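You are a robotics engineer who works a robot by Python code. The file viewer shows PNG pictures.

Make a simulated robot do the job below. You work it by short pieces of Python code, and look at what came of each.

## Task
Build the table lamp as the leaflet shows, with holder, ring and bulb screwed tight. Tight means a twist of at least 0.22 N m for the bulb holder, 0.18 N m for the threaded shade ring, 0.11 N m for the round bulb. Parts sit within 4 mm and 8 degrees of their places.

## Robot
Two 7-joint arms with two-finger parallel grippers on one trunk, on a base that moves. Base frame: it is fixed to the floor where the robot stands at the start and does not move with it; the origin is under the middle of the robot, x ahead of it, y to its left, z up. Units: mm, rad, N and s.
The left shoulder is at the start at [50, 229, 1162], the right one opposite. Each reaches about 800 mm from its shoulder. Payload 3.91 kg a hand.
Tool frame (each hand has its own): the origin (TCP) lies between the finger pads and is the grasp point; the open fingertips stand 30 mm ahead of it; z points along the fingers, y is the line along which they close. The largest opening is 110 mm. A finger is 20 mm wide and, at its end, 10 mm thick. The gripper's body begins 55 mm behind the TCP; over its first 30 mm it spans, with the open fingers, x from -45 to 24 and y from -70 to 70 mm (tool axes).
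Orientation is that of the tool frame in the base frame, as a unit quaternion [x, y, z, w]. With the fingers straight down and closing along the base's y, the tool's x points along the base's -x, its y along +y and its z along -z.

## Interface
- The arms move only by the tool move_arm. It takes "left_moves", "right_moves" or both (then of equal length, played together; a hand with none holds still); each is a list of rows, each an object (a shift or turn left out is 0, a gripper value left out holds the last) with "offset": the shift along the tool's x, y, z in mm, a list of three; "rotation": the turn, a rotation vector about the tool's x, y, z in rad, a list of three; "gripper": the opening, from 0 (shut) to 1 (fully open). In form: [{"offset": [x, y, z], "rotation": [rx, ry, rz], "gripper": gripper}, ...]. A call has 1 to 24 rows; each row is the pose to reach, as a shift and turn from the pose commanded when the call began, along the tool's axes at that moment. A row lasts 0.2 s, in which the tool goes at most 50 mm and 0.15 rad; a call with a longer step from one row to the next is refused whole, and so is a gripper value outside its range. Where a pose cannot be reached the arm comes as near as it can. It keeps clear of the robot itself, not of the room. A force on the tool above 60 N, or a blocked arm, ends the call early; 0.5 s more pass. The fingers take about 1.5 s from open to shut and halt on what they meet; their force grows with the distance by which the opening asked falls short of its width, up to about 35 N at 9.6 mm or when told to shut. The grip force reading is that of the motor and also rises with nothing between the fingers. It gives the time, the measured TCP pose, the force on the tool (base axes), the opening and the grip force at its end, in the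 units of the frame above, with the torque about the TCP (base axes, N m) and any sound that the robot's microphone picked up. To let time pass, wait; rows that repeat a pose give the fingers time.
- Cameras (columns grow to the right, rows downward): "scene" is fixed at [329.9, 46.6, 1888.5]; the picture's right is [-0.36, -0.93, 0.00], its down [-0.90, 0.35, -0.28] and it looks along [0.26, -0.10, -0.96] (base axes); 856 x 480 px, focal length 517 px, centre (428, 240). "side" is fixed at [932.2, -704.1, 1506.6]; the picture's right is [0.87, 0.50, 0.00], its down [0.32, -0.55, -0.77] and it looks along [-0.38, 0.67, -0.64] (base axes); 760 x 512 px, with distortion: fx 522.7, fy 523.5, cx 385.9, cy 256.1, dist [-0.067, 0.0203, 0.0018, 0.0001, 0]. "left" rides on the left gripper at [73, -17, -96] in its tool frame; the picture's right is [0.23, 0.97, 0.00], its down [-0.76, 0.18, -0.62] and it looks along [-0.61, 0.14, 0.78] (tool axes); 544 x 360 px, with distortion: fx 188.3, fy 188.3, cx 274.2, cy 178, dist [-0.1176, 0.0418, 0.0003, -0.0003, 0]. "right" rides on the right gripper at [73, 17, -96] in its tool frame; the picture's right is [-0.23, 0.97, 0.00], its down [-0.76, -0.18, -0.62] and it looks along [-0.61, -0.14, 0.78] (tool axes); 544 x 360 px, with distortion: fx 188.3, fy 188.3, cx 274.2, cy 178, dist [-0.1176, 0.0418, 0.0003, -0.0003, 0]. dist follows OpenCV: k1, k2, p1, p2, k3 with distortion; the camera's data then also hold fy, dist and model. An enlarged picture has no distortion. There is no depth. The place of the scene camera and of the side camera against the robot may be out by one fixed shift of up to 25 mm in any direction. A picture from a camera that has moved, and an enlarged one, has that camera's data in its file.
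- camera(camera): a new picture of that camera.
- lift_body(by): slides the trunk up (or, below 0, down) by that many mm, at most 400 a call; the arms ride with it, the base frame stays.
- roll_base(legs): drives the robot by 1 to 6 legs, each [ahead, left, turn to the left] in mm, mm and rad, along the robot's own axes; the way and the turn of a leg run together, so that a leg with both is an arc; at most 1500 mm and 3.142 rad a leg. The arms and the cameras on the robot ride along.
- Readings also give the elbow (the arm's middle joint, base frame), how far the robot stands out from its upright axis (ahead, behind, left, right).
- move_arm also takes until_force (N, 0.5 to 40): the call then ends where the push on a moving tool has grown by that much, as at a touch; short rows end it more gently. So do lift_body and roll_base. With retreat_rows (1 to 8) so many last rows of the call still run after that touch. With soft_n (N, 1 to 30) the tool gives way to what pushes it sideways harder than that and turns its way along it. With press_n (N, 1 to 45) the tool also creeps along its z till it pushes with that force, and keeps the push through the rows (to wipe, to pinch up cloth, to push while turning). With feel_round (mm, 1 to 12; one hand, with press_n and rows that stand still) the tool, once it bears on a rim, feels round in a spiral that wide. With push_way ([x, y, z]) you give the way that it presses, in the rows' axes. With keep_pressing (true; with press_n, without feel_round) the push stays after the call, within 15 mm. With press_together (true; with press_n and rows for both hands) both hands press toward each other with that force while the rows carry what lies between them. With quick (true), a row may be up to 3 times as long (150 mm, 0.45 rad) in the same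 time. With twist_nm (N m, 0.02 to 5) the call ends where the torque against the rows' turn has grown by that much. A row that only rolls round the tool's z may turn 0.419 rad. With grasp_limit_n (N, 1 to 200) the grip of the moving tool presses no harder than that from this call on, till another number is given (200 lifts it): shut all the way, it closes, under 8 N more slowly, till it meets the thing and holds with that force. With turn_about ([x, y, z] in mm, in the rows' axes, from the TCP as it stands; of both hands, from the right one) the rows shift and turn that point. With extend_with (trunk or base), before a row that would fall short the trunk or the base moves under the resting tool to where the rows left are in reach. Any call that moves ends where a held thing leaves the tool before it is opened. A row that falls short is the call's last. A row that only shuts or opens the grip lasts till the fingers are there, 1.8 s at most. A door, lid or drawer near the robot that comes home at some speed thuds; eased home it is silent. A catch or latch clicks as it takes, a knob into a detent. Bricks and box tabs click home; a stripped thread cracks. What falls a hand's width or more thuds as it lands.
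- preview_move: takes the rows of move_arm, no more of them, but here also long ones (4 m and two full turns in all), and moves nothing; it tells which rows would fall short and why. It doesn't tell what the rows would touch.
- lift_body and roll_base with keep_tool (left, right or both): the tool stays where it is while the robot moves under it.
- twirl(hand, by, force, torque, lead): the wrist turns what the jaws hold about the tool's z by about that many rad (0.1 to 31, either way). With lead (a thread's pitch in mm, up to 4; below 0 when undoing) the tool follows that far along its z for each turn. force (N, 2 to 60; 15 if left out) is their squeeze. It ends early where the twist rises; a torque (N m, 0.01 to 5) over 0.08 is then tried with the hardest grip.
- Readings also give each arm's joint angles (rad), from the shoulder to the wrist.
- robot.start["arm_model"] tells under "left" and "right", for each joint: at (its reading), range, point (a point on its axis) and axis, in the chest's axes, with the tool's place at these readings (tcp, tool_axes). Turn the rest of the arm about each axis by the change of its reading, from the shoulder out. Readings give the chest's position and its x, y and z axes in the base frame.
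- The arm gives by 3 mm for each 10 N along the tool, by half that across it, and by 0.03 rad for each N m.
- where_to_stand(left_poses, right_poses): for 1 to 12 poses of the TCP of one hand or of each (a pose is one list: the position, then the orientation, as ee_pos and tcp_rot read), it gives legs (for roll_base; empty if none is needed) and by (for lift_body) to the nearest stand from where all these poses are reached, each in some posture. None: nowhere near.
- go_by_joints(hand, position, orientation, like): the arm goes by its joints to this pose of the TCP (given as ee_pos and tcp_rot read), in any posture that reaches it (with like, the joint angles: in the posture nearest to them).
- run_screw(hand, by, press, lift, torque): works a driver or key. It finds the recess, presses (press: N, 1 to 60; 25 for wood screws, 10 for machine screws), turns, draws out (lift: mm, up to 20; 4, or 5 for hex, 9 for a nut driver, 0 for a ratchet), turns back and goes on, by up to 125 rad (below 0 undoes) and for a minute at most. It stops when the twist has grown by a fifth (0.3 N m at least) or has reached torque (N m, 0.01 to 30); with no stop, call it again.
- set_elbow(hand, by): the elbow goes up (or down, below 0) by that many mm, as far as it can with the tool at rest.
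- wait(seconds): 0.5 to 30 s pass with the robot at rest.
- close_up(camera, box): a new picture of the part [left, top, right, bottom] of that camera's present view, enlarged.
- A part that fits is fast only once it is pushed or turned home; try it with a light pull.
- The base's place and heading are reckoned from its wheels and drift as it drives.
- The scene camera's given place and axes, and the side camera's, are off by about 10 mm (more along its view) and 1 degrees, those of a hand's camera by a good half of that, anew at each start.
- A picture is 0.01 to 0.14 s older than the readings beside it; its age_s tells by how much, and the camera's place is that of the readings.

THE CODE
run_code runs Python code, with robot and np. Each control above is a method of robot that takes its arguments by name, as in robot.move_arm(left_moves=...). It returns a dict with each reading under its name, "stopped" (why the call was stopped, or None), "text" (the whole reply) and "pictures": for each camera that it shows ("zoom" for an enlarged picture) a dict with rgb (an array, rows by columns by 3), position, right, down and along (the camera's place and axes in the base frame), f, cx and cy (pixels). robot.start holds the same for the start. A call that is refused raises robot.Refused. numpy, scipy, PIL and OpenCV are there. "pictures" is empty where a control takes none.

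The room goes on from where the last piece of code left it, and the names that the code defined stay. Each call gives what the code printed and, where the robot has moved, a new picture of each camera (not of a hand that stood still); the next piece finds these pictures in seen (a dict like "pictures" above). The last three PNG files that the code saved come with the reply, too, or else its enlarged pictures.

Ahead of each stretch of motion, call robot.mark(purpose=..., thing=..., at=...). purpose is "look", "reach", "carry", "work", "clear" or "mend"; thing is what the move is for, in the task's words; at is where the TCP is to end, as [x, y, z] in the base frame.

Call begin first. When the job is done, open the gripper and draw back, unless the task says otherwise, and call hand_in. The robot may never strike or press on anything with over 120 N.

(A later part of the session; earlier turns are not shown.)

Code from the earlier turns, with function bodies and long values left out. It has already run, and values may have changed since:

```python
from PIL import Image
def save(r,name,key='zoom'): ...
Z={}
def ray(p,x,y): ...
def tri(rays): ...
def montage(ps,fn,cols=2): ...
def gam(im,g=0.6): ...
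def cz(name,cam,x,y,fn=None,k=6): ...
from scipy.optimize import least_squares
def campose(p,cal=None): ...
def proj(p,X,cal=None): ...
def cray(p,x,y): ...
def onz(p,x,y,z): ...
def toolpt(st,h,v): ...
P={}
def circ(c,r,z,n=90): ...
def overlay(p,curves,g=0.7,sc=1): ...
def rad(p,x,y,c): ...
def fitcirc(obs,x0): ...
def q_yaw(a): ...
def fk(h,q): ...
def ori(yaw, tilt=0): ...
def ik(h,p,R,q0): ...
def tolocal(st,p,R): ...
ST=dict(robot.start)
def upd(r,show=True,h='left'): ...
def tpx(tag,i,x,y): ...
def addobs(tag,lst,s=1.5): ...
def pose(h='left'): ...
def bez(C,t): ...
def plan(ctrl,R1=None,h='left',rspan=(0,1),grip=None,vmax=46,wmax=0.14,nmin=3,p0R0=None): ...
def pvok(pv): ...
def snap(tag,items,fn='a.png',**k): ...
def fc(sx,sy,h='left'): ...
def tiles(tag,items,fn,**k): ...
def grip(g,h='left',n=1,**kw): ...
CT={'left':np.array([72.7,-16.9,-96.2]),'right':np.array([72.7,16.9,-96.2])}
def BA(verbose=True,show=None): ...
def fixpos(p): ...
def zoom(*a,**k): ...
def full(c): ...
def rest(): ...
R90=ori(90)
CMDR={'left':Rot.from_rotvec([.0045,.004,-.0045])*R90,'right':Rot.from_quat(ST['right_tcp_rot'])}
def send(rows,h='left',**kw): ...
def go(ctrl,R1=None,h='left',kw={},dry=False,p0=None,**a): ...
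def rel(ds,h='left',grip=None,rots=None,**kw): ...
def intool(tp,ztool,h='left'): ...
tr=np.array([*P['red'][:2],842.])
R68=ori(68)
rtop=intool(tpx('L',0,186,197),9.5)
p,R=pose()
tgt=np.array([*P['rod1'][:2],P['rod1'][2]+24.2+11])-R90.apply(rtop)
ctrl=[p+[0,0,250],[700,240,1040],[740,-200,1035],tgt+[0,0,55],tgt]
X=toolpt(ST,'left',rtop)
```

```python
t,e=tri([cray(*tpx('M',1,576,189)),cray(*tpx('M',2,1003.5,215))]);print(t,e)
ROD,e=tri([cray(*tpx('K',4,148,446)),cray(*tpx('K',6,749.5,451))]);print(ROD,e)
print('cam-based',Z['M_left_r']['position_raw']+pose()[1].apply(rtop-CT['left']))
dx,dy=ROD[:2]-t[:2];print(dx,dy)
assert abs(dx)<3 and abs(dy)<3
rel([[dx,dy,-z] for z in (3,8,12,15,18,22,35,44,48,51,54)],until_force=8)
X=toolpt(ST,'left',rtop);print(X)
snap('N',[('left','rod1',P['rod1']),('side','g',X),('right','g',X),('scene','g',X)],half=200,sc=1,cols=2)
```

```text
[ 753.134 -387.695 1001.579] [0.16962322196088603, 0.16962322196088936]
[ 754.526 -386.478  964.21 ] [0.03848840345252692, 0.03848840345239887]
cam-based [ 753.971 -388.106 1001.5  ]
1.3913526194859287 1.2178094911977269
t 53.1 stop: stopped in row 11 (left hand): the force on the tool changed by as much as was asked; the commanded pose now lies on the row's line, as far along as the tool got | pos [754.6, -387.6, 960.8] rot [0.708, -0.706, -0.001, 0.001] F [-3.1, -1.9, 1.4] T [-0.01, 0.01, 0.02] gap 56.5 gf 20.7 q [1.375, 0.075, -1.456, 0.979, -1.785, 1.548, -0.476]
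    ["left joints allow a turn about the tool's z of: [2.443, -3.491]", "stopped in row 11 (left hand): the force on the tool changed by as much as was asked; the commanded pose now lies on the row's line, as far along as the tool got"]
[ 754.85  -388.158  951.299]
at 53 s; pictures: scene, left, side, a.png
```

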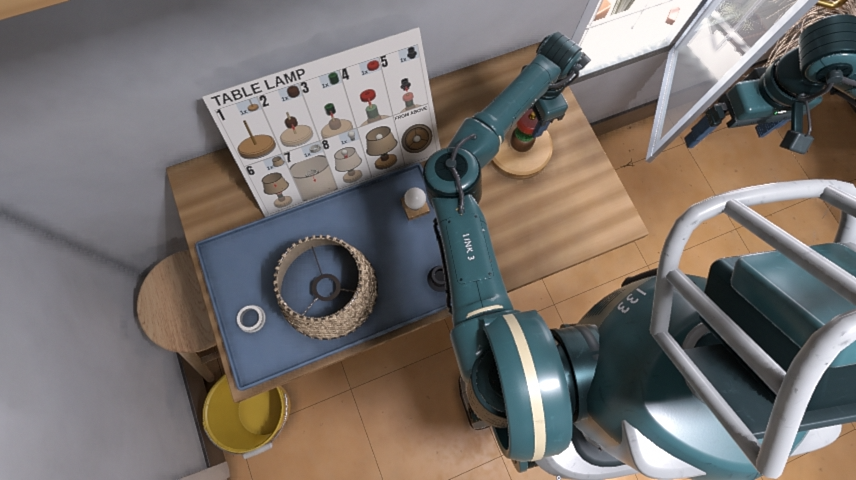

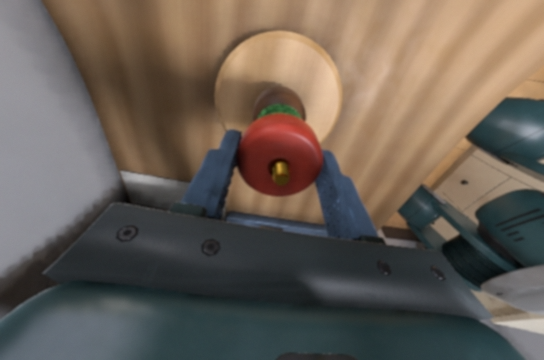

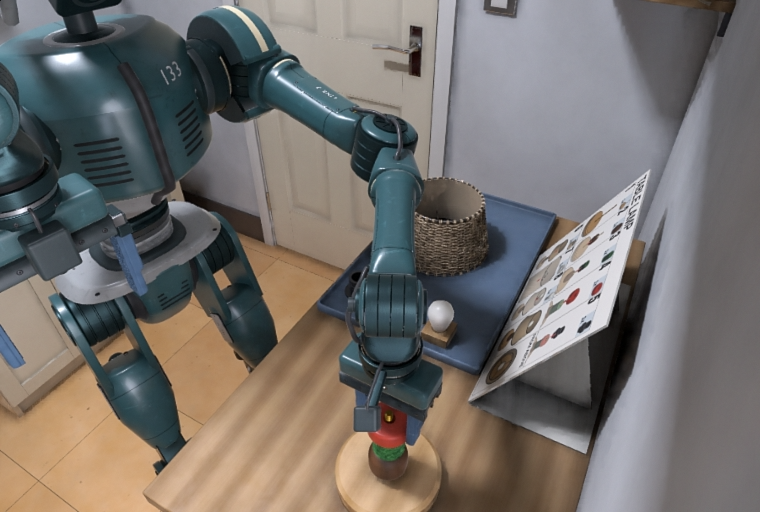

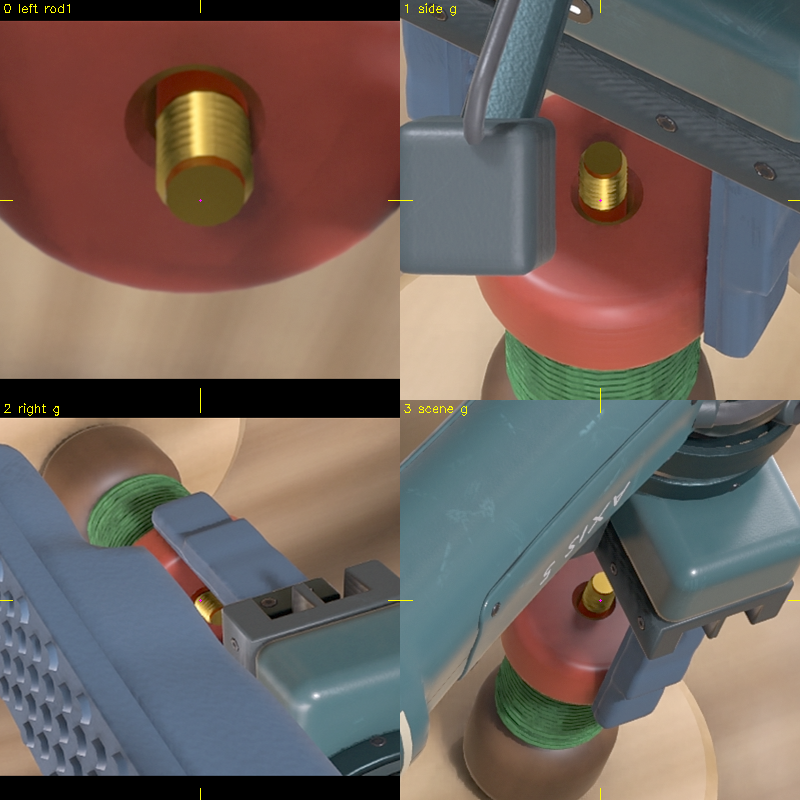

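```python
p,R=pose();thd=np.array([*P['holder'][:2],865.5])
robot.mark(purpose='clear',thing='red piece of the lamp stem',at=(p+[0,20,50]).round().tolist())
grip(70/110)
robot.mark(purpose='reach',thing='bulb holder',at=thd.round().tolist())
p,R=pose()
ctrl=[p+[0,15,85],p+[-20,110,70],[560,-140,1000],thd+[0,0,115],thd+[0,0,48]]
print(np.round(plan(ctrl,R90)[1]))
go(ctrl,R90)
snap('O',[('left','holder',P['holder']),('side','holder',P['holder'])],'b.png',half=200,sc=1,cols=2)
snap('O2',[('side','f',fc(1,1)),('side','f',fc(1,-1)),('side','rod1',P['rod1']),('right','rod1',P['rod1']),('scene','rod1',P['rod1']),('side','rtop',np.array([*P['rod1'][:2],951.3]))],cols=3)
```

```text
t 53.9 stop: None | pos [757.3, -383.7, 961.6] rot [0.708, -0.706, -0.001, 0.001] F [0.4, 0.2, -0.4] T [-0.01, 0.03, -0.02] gap 70.1 gf 0.1 q [1.375, 0.077, -1.456, 0.977, -1.785, 1.546, -0.48]
    ['left_mean force: [-0.89, -0.21, 0.34]', 'right_mean force: [-0.08, 0.02, 0.26]', "left joints allow a turn about the tool's z of: [2.443, -3.491]"]
[[ 757. -379.  978.]
 [ 749. -357. 1005.]
 [ 730. -321. 1018.]
 [ 706. -287. 1019.]
 [ 679. -254. 1017.]
 [ 651. -222. 1011.]
 [ 623. -192. 1004.]
 [ 594. -163.  993.]
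 [ 565. -135.  979.]
 [ 540. -111.  956.]
 [ 531. -100.  927.]
 [ 530.  -99.  914.]]
t 56.8 stop: None | pos [529.9, -97.9, 910.7] rot [0.708, -0.707, 0.001, -0.001] F [-0.2, 0.1, -0.8] T [-0.02, 0.04, 0.01] gap 70.1 gf 0.1 q [1.038, 1.237, -1.518, 2.395, -2.026, 1.398, -0.178]
    ["left joints allow a turn about the tool's z of: [2.793, -3.142]"]
   err [-0.1  1.6 -2.8] [-0.    -0.003  0.001]
at 57 s; pictures: scene, left, side, b.png, a.png
```

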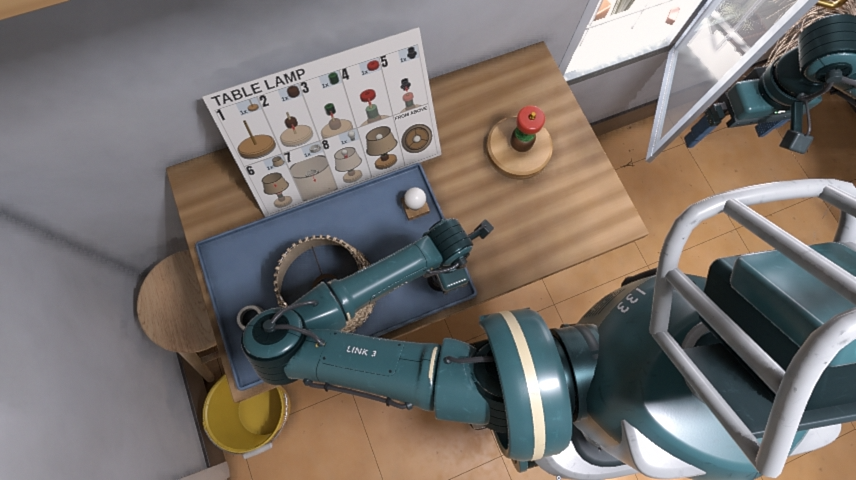

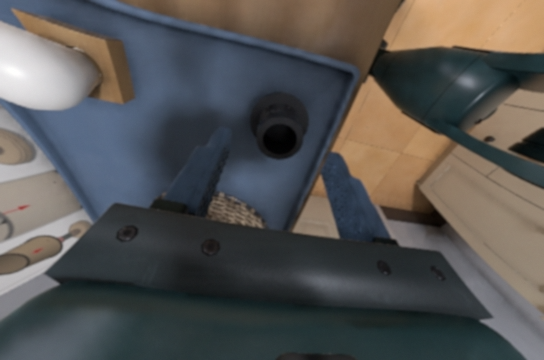

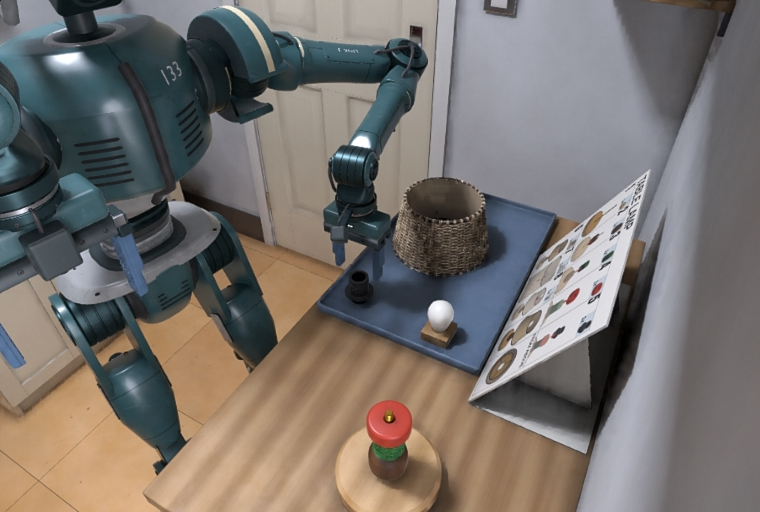

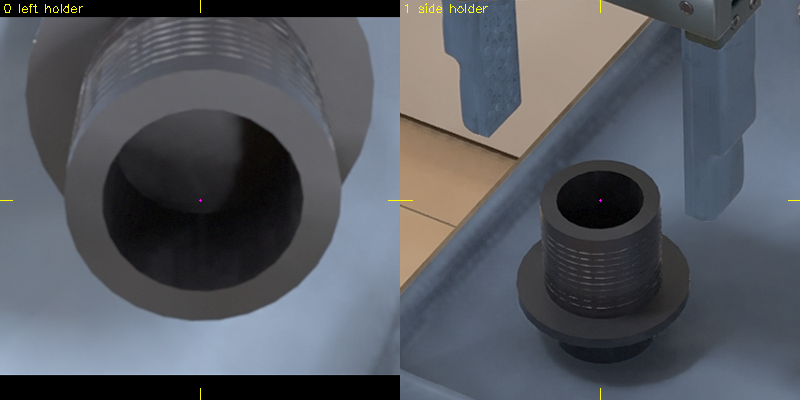

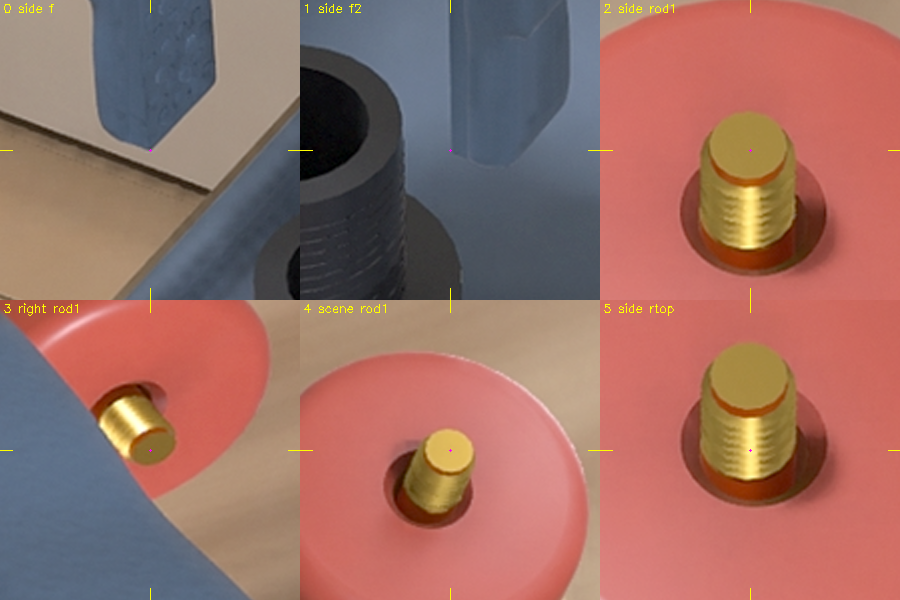

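```python
go([thd+[0,0,30],thd],R90,p0=[530.2,-98.2,911.0],vmax=24,grip=54/110)
assert np.linalg.norm(ST['left_force'])<3
grip(0)
snap('Q',[('left','h',P['holder']),('side','h',P['holder'])],'a.png',half=250,sc=1,cols=2)
zoom('Q_h','left',[205,105,355,205]);Z['Q_h']['st']='Q'
Image.fromarray(overlay('Q_h',[circ(P['holder'],13.5,863.7),circ(P['holder'],18.75,863.7),circ(P['holder'],27.7,830.8),circ(P['holder'],16,808)],g=.5,sc=2)).save('b.png')
```

```text
t 57.8 stop: None | pos [530.1, -99.1, 865.7] rot [0.708, -0.707, 0.001, 0.0] F [-0.3, -0.4, -0.5] T [-0.02, 0.01, -0.03] gap 53.6 gf 0.0 q [0.944, 1.189, -1.573, 2.311, -2.149, 1.314, -0.173]
    ["left joints allow a turn about the tool's z of: [2.967, -3.316]"]
   err [0.1 0.4 0.2] [-0.001 -0.001  0.001]
t 58.7 stop: None | pos [530.2, -99.0, 865.7] rot [0.708, -0.707, 0.001, 0.0] F [-0.5, 0.1, 0.3] T [0.0, 0.0, 0.02] gap 36.7 gf 23.8 q [0.944, 1.189, -1.571, 2.311, -2.149, 1.314, -0.173]
    ['left_mean force: [-0.05, -0.25, -0.17]', 'right_mean force: [0.14, -0.01, -0.19]', "left joints allow a turn about the tool's z of: [2.967, -3.316]"]
at 59 s; pictures: scene, left, side, a.png, b.png
```

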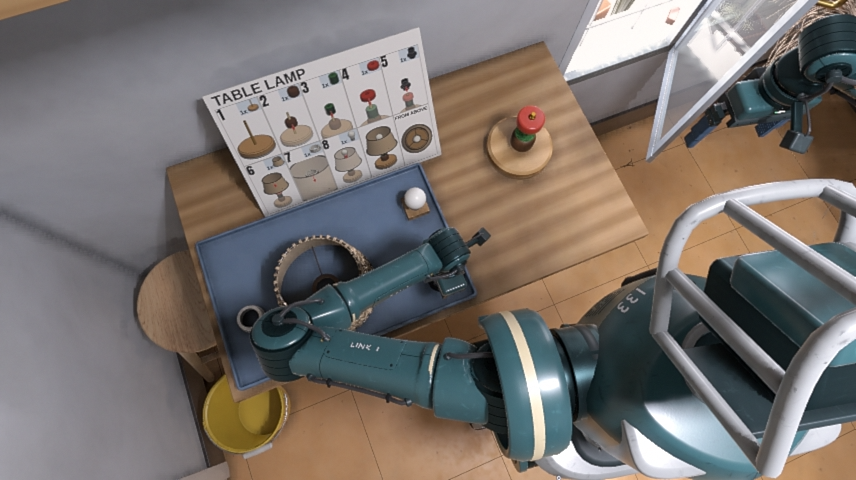

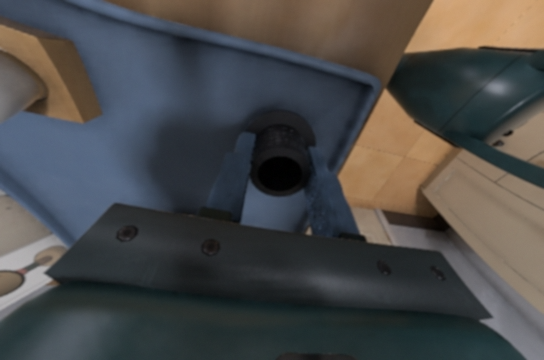

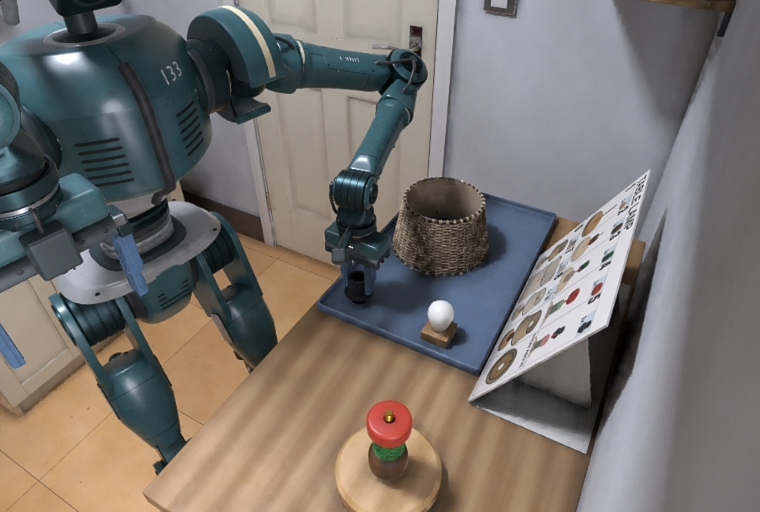

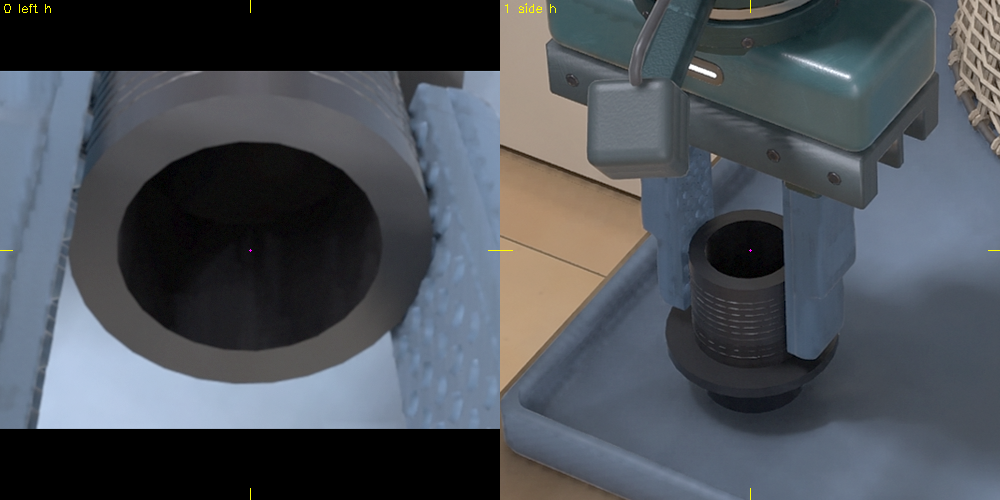

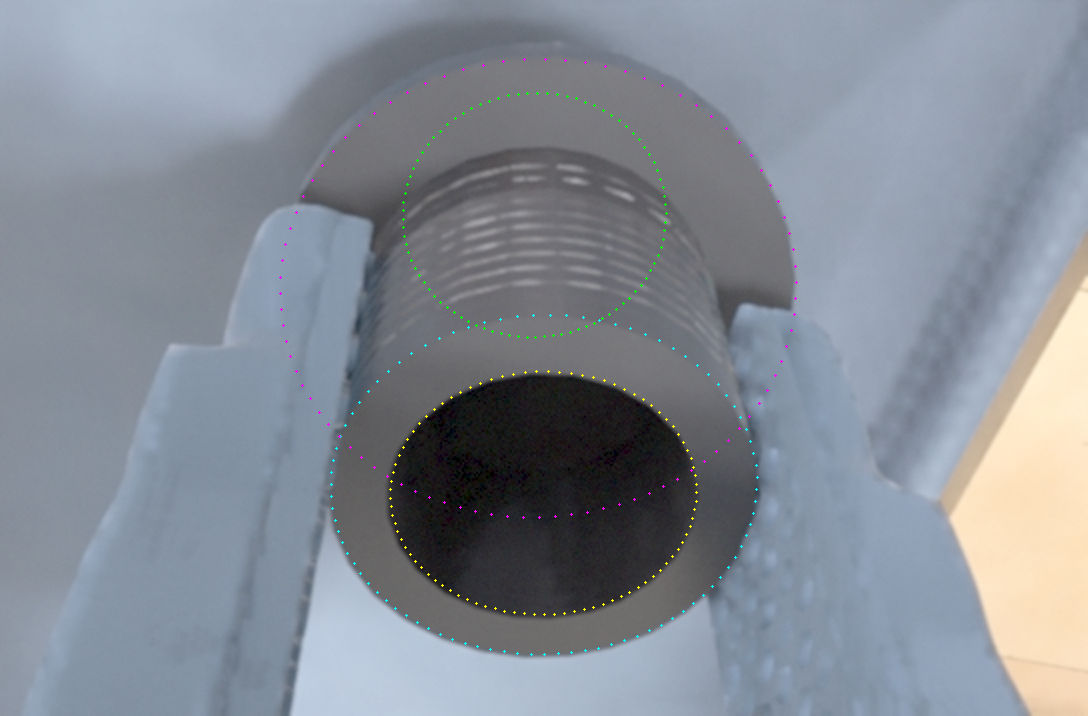

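```python
htop=intool(tpx('Q',0,250,251.5),2.0);print(htop)
p,R=pose()
tgt=np.array([*ROD[:2],964.1+55.7+9])-R90.apply(htop)
robot.mark(purpose='carry',thing='bulb holder',at=[755,-386,1018])
ctrl=[p+[0,0,140],[640,-220,1075],tgt+[0,0,50],tgt+[0,0,25],tgt]
print(np.round(plan(ctrl,R90)[1]),tgt)
go(ctrl,R90)
X=toolpt(ST,'left',htop);print(X)
snap('R',[('left','h',X),('side','h',X),('scene','h',X),('right','h',X-[0,0,30])],half=150,sc=2,cols=2,g=.5)
print('cam-based',Z['R_left_h']['position_raw']+pose()[1].apply(htop-CT['left']))
```

```text
[0.227 0.35  2.   ]
[[ 531. -100.  884.]
 [ 538. -108.  922.]
 [ 554. -127.  960.]
 [ 576. -153.  991.]
 [ 601. -183. 1015.]
 [ 627. -216. 1033.]
 [ 654. -250. 1047.]
 [ 681. -286. 1056.]
 [ 708. -322. 1061.]
 [ 735. -359. 1059.]
 [ 753. -384. 1045.]
 [ 755. -386. 1031.]] [ 754.876 -386.251 1030.8  ]
t 61.7 stop: None | pos [756.1, -387.6, 1032.7] rot [0.708, -0.707, 0.001, 0.0] F [0.0, 0.3, 0.7] T [0.01, 0.02, 0.0] gap 36.8 gf 23.4 q [1.494, 0.086, -1.412, 1.018, -1.717, 1.658, -0.452]
    ["left joints allow a turn about the tool's z of: [2.443, -3.491]"]
   err [ 1.2 -1.3  1.9] [-0.001 -0.001  0.001]
[ 755.753 -387.83  1030.7  ]
cam-based [ 754.086 -387.09  1030.373]
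at 62 s; pictures: scene, left, side, a.png
```

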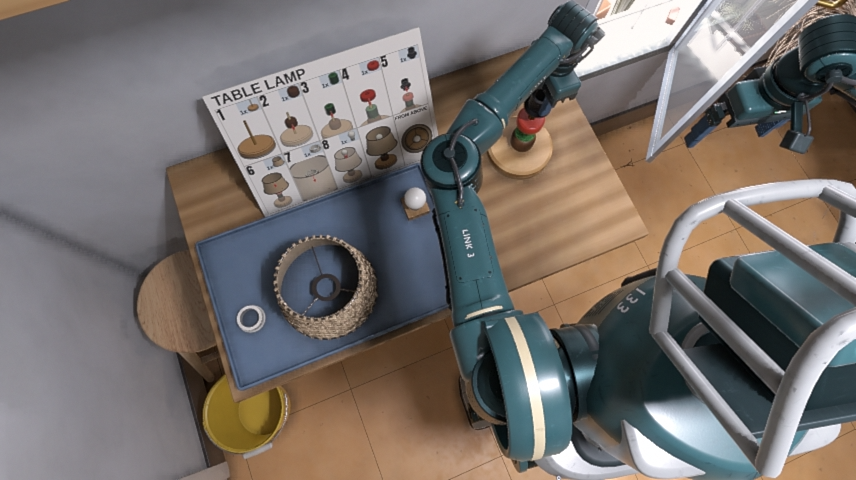

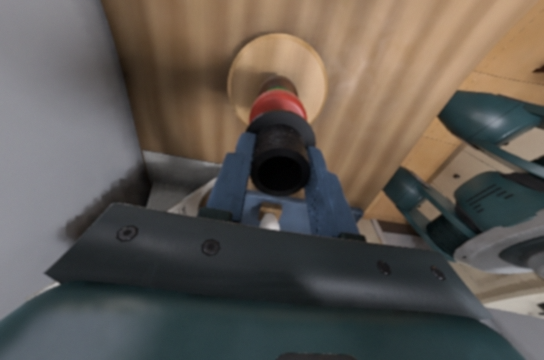

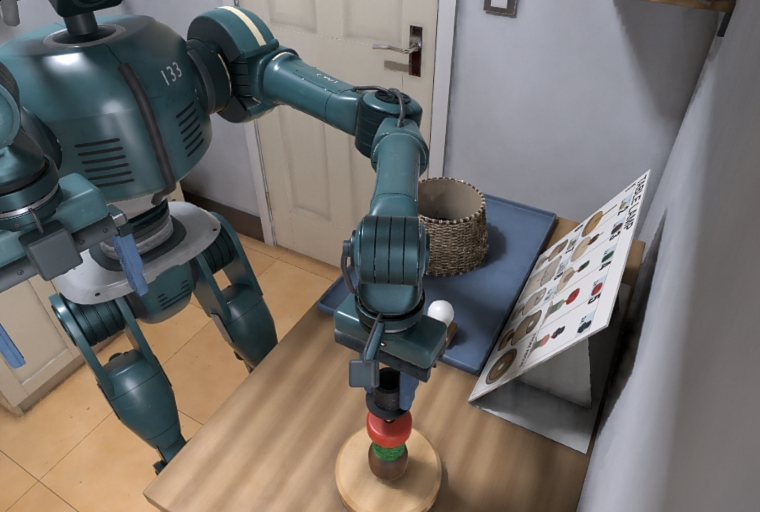

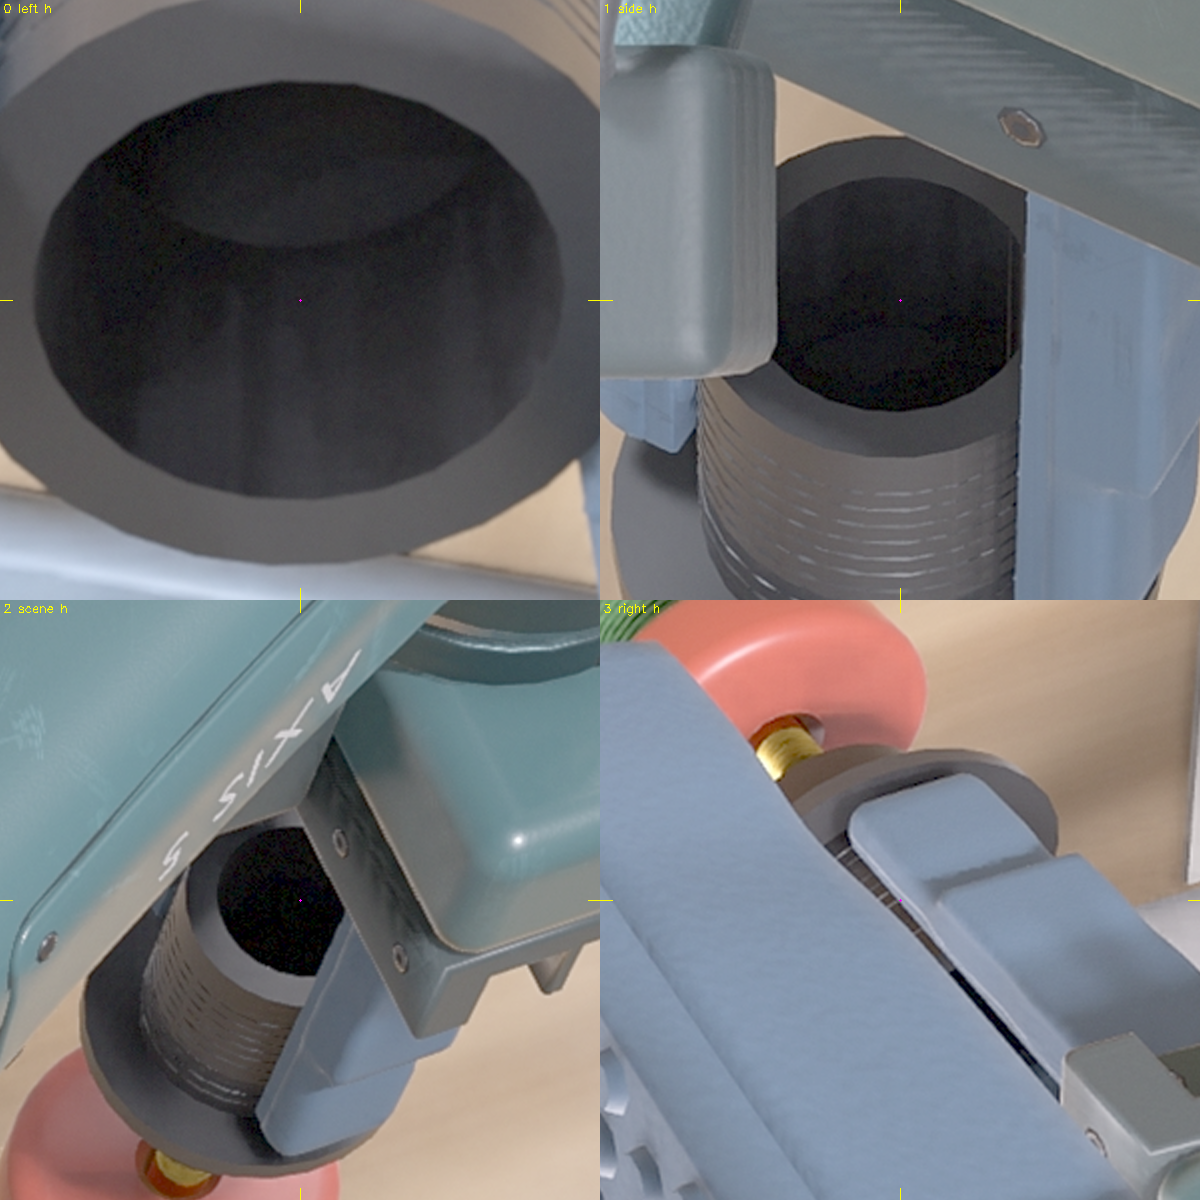

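```python
def fitc(obs,x0,r=None):
    def res(x): return [np.linalg.norm(onz(n,u,v,x[2])[:2]-x[:2])-(r or x[3]) for n,u,v in obs]
    s=least_squares(res,list(x0)+([] if r else [13.]));return s.x,np.round(s.fun,1)
t,e=fitc([tpx('R',1,*q) for q in [(892,177),(892,411),(780,217),(775,352),(1020,250),(1015,352)]]+[tpx('R',2,*q) for q in [(217,897),(290,827),(305,975),(243,952),(240,847)]],X);print(t,e)
dx,dy=0.7*(ROD[:2]-t[:2]);print(dx,dy)
assert abs(dx)<2 and abs(dy)<2
rel([[dx,dy,-z] for z in (3,7,9,11,13,15,17,19,21,23)],until_force=4)
X=toolpt(ST,'left',htop);print(X)
snap('S',[('left','h',X),('side','h',X),('scene','h',X),('right','h',X-[0,0,30])],half=150,sc=2,cols=2,g=.5)
```

```text
[ 754.878 -387.729 1031.515   13.621] [-0.1  0.2  0.4 -0.3 -0.3  0.   0.2 -0.  -0.3  0.2 -0. ]
-0.24698703471387942 0.8761526513181536
t 63.9 stop: stopped in row 8 (left hand): the force on the tool changed by as much as was asked; the commanded pose now lies on the row's line, as far along as the tool got | pos [755.1, -387.0, 1015.3] rot [0.708, -0.706, -0.001, -0.001] F [1.3, 2.8, -1.8] T [-0.03, -0.03, 0.05] gap 36.8 gf 23.0 q [1.466, 0.089, -1.428, 1.023, -1.73, 1.632, -0.449]
    ["left joints allow a turn about the tool's z of: [2.443, -3.491]", "stopped in row 8 (left hand): the force on the tool changed by as much as was asked; the commanded pose now lies on the row's line, as far along as the tool got"]
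[ 754.75  -387.222 1013.299]
at 64 s; pictures: scene, left, side, a.png
```

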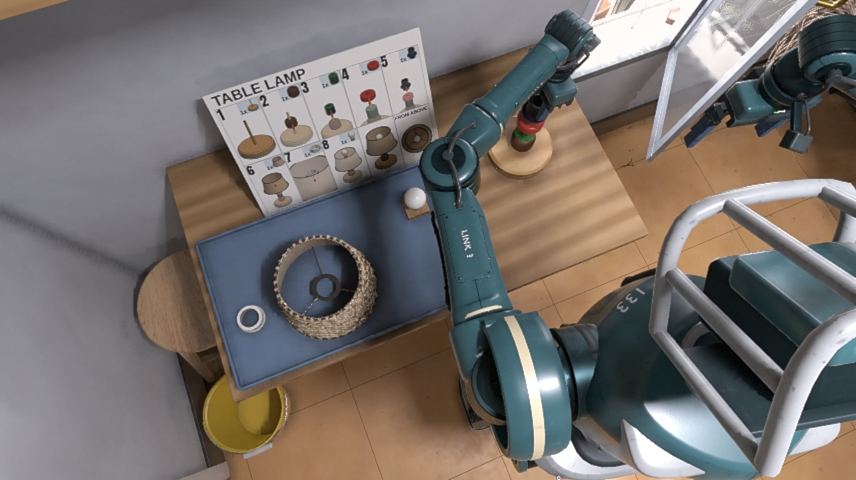

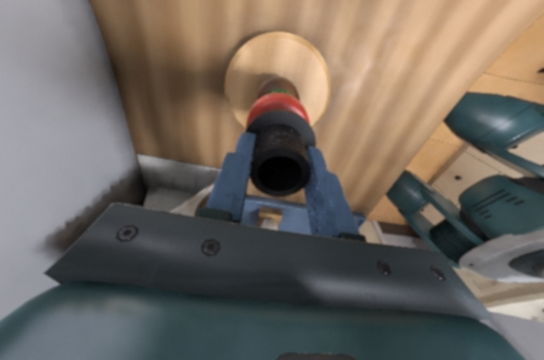

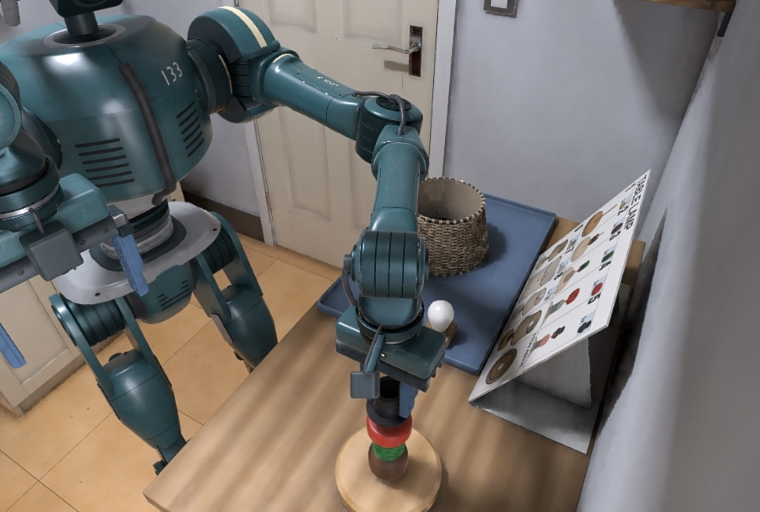

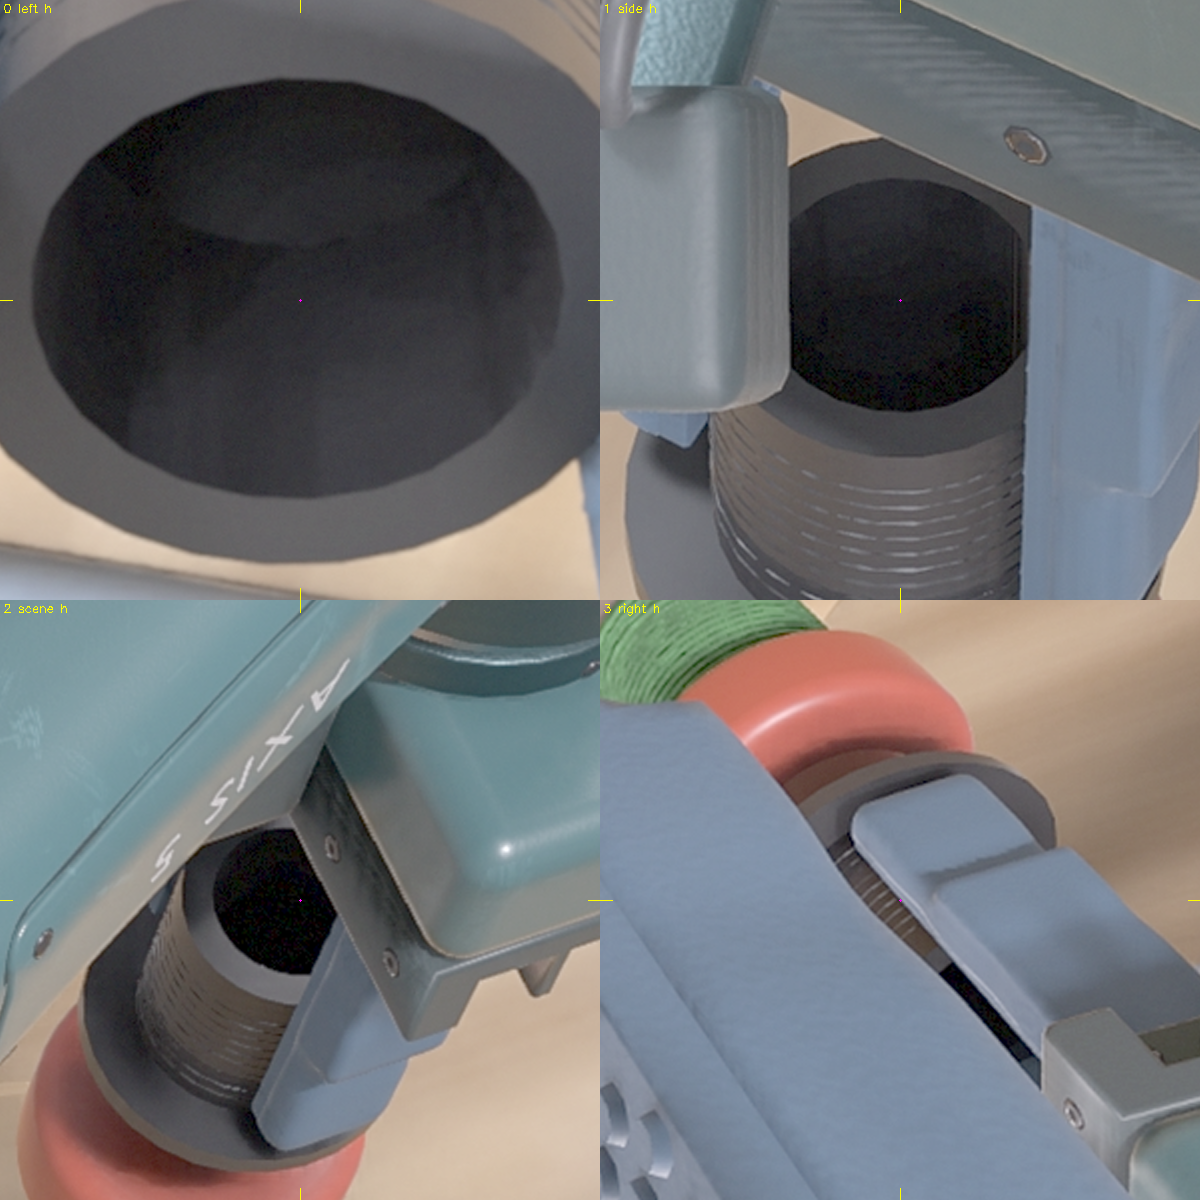

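```python
t0,e=fitc([tpx('S',1,*q) for q in [(902,178),(902,412),(790,225),(792,368),(1022,238),(1022,345)]]+[tpx('S',2,*q) for q in [(213,897),(288,828),(300,974),(240,952),(238,847)]],X);print(t0,e)
cz('base_ref','scene',520,147)
robot.mark(purpose='work',thing='bulb holder',at=[755,-386,1009])
o=CMDR['left'].inv().apply([0.2,0.5,0]).tolist()
r=send([{'offset':o,'rotation':[0,0,a]} for a in (0.1,0.4,0.8,1.2,1.6,2.0,2.3)],press_n=3,twist_nm=0.15)
X=toolpt(ST,'left',htop);print(X)
snap('T',[('left','h',X),('side','h',X),('scene','h',X),('right','h',X-[0,0,30])],half=150,sc=2,cols=2,g=.5)
```

```text
[ 754.427 -386.598 1013.592   13.639] [ 0.1  0.2 -0.1  0.1  0.1 -0.3  0.2 -0.1 -0.3  0.1 -0.2]
t 65.9 stop: None | pos [756.1, -386.4, 1015.7] rot [0.356, 0.935, 0.0, 0.0] F [1.4, 2.7, 1.9] T [0.02, 0.02, 0.05] gap 36.8 gf 23.7 q [1.506, 0.091, -1.504, 1.019, -1.658, 1.588, -2.747]
    ["left joints allow a turn about the tool's z of: [0.175, -5.76]"]
[ 756.164 -385.987 1013.7  ]
at 66 s; pictures: scene, left, side, a.png
```

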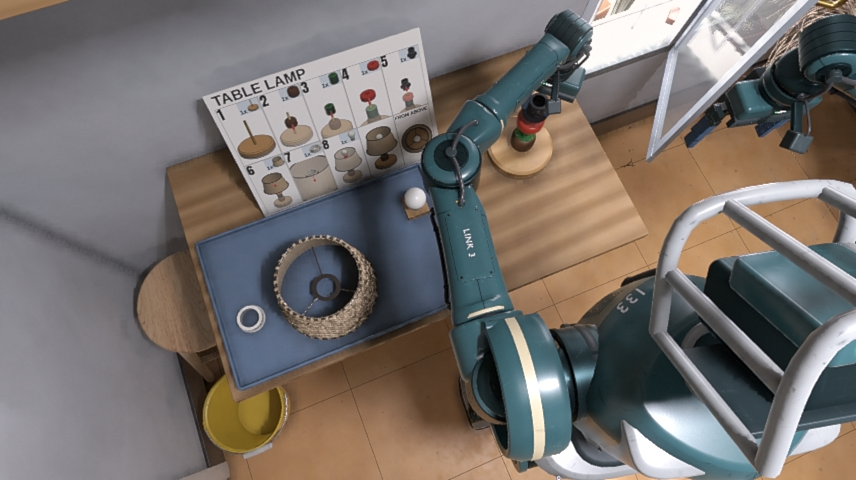

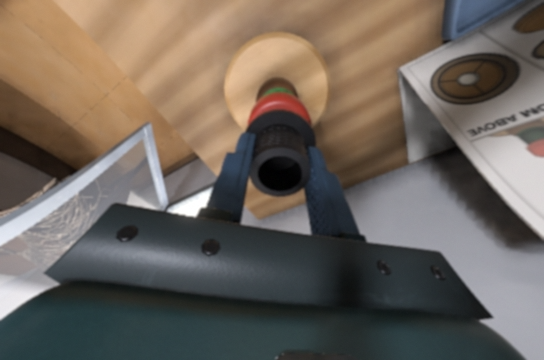

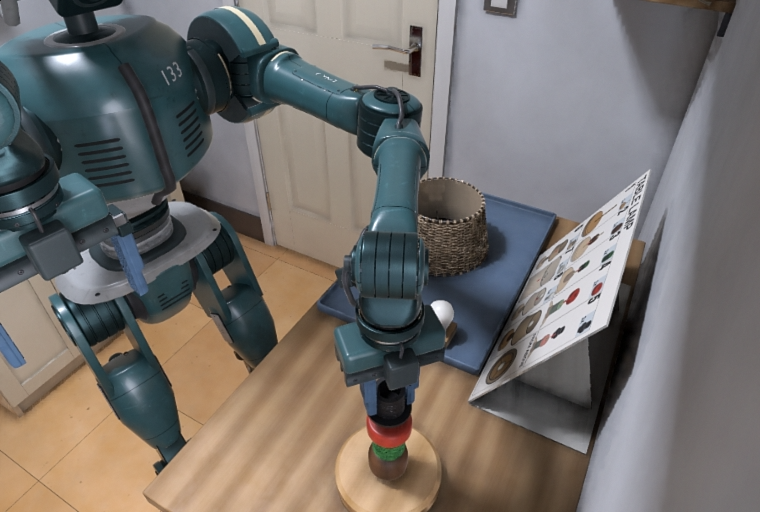

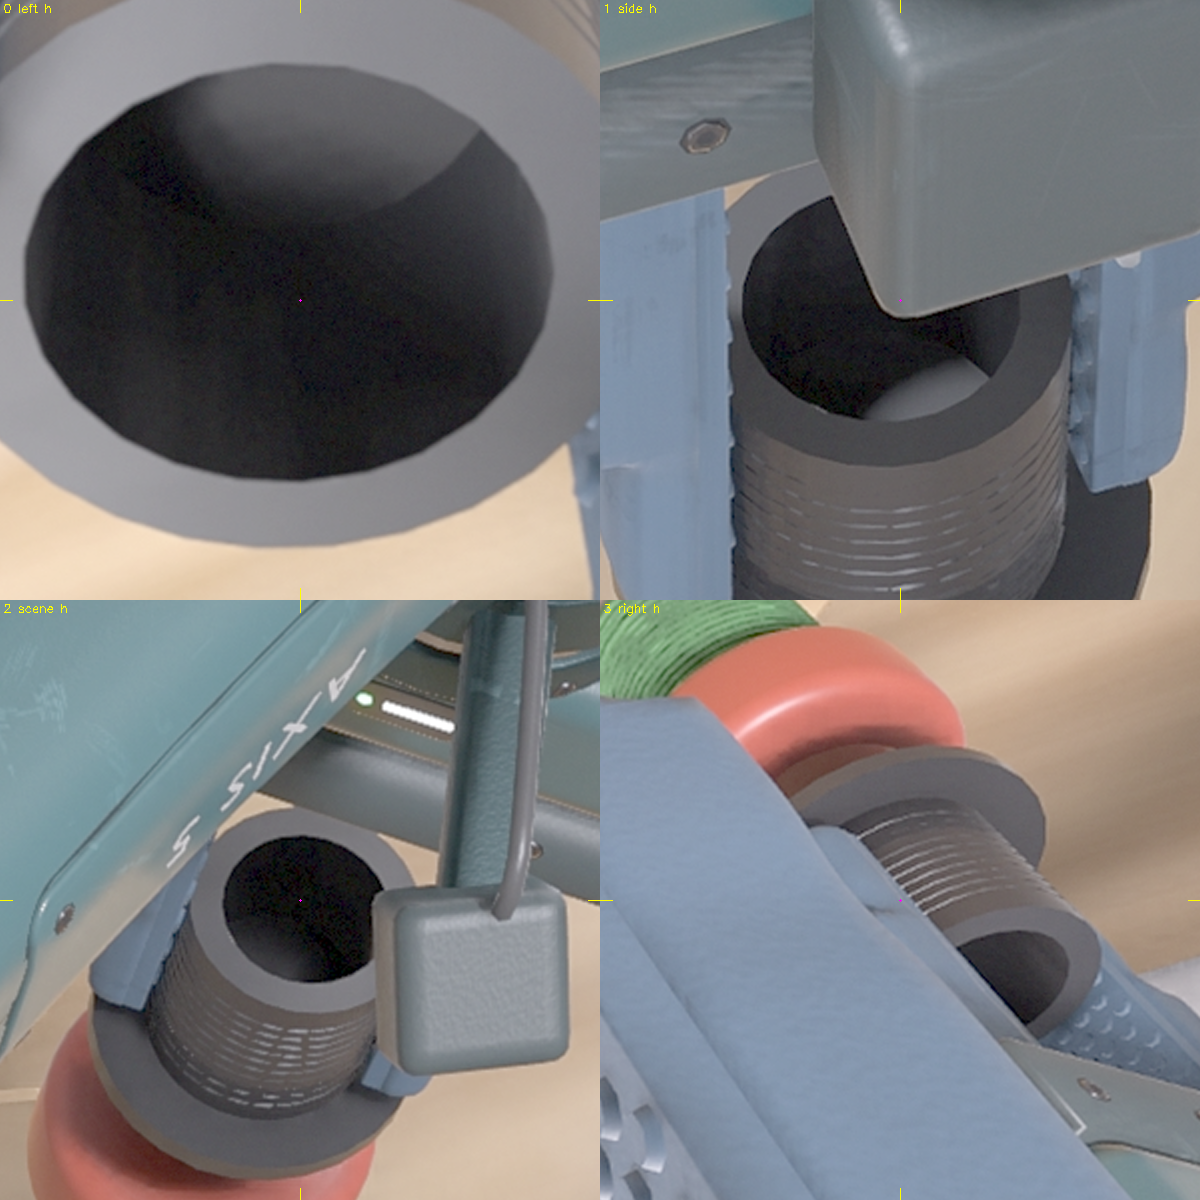

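```python
t1,e=fitc([tpx('T',1,*q) for q in [(743,303),(832,195),(885,421),(1019,305),(790,393),(990,377)]]+[tpx('T',2,*q) for q in [(223,903),(300,835),(308,982),(250,958),(370,958),(378,880)]],X);print(t1,e,(t0[2]-t1[2])/2.3*2*np.pi)
```

```text
[ 754.587 -386.641 1013.008   13.565] [ 0.2  0.3  0.1 -0.1  0.3 -0.   0.1  0.1 -0.1 -0.1 -0.4 -0.3] 1.5940731230474505
at 66 s; pictures: none, as the robot has not moved
```

```python
r=upd(robot.twirl(hand='left',by=22,force=20,torque=0.3,lead=1.5));CMDR['left']=pose()[1]
X=toolpt(ST,'left',htop);print(X)
X=np.array([*ROD[:2],1008.])
snap('U',[('left','h',X),('side','h',X),('scene','h',X),('right','h',X-[0,0,30])],half=150,sc=2,cols=2,g=.5)
```

```text
t 122.0 stop: None | pos [755.5, -386.0, 1010.9] rot [0.933, -0.359, 0.003, -0.003] F [-0.4, 0.1, -0.7] T [0.01, -0.03, -0.01] gap 56.9 gf 0.0 q [1.529, 0.094, -1.567, 1.03, -1.618, 1.548, 0.4]
    ['left_mean force: [0.25, 0.0, -0.24]', 'right_mean force: [-0.06, 0.12, 0.04]', 'fingers rolled: 21.991', 'strokes: 9']
[ 755.449 -386.405 1008.898]
at 122 s; pictures: scene, left, side, a.png
```

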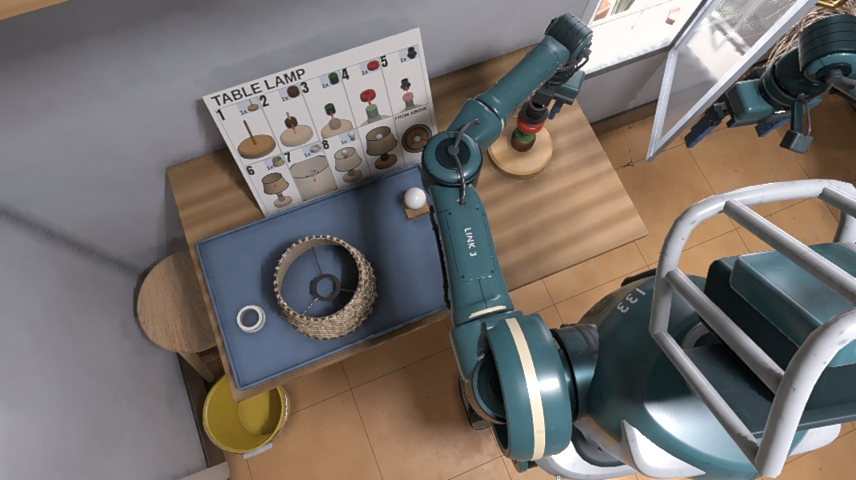

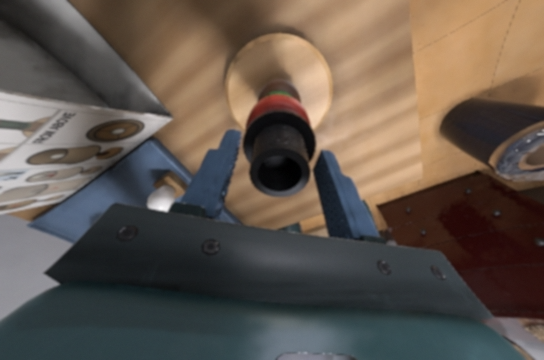

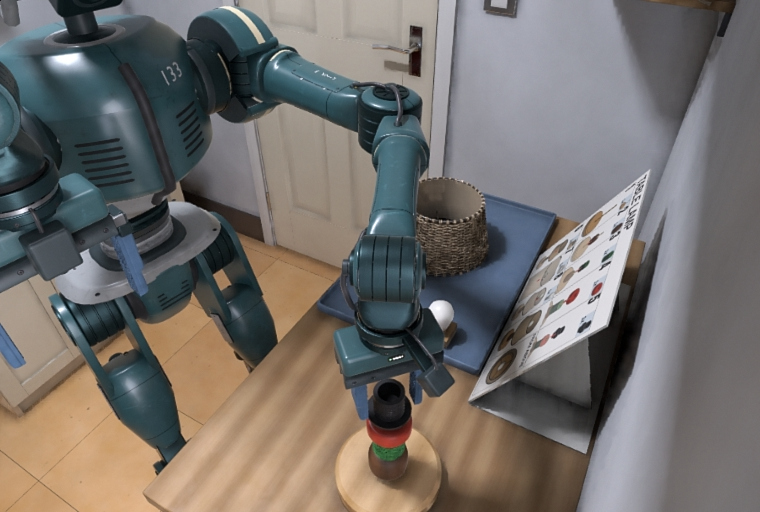

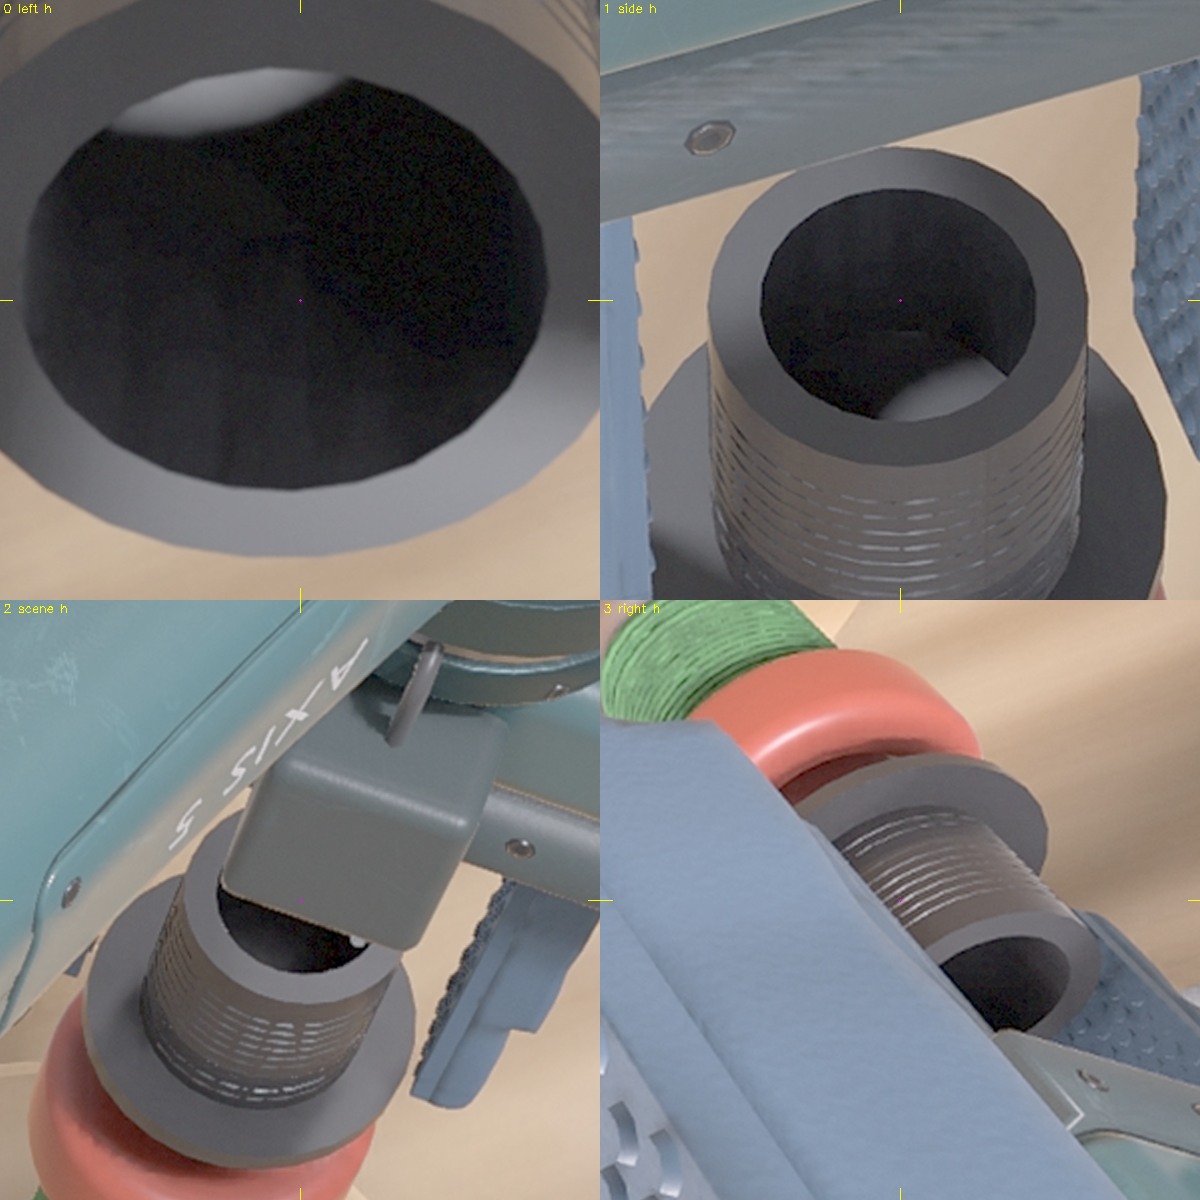

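```python
t2,e=fitc([tpx('U',1,*q) for q in [(761,300),(897,188),(897,421),(1036,300),(805,391),(1005,377)]]+[tpx('U',2,*q) for q in [(217,897),(302,973),(243,949),(366,946)]],X);print(t2,e)
r=upd(robot.twirl(hand='left',by=5,force=20,torque=0.3,lead=1.5));CMDR['left']=pose()[1]
X=np.array([*ROD[:2],1008.])
snap('V',[('left','h',X),('side','h',X),('scene','h',X),('right','h',X-[0,0,30])],half=150,sc=2,cols=2,g=.5)
def basecmp(fn='b.png'):
    a=zoom('tmp1','side',[305,398,475,512]);b=zoom('tmp2','scene',[450,100,600,185])
    montage([Z['si_base']['rgb'],a['rgb'],Z['sc_base']['rgb'][:,:760],b['rgb'][:,:760]],fn)
basecmp()
```

```text
[ 754.595 -386.671 1007.917   13.658] [ 0.1  0.1  0.1 -0.1  0.3 -0.2  0.1 -0.   0.1 -0.4]
t 131.8 stop: the twist at the wrist rose to the torque asked for | pos [755.3, -385.8, 1010.6] rot [0.929, -0.371, 0.004, 0.0] F [0.5, 0.4, 0.3] T [-0.03, -0.01, 0.01] gap 56.8 gf 0.0 q [1.527, 0.099, -1.566, 1.033, -1.614, 1.543, 0.374]
    ['left_mean force: [0.71, 0.31, -0.05]', 'right_mean force: [0.3, -0.33, 0.0]', 'fingers rolled: 0.803', 'strokes: 2']
at 132 s; pictures: scene, side, a.png, b.png
```

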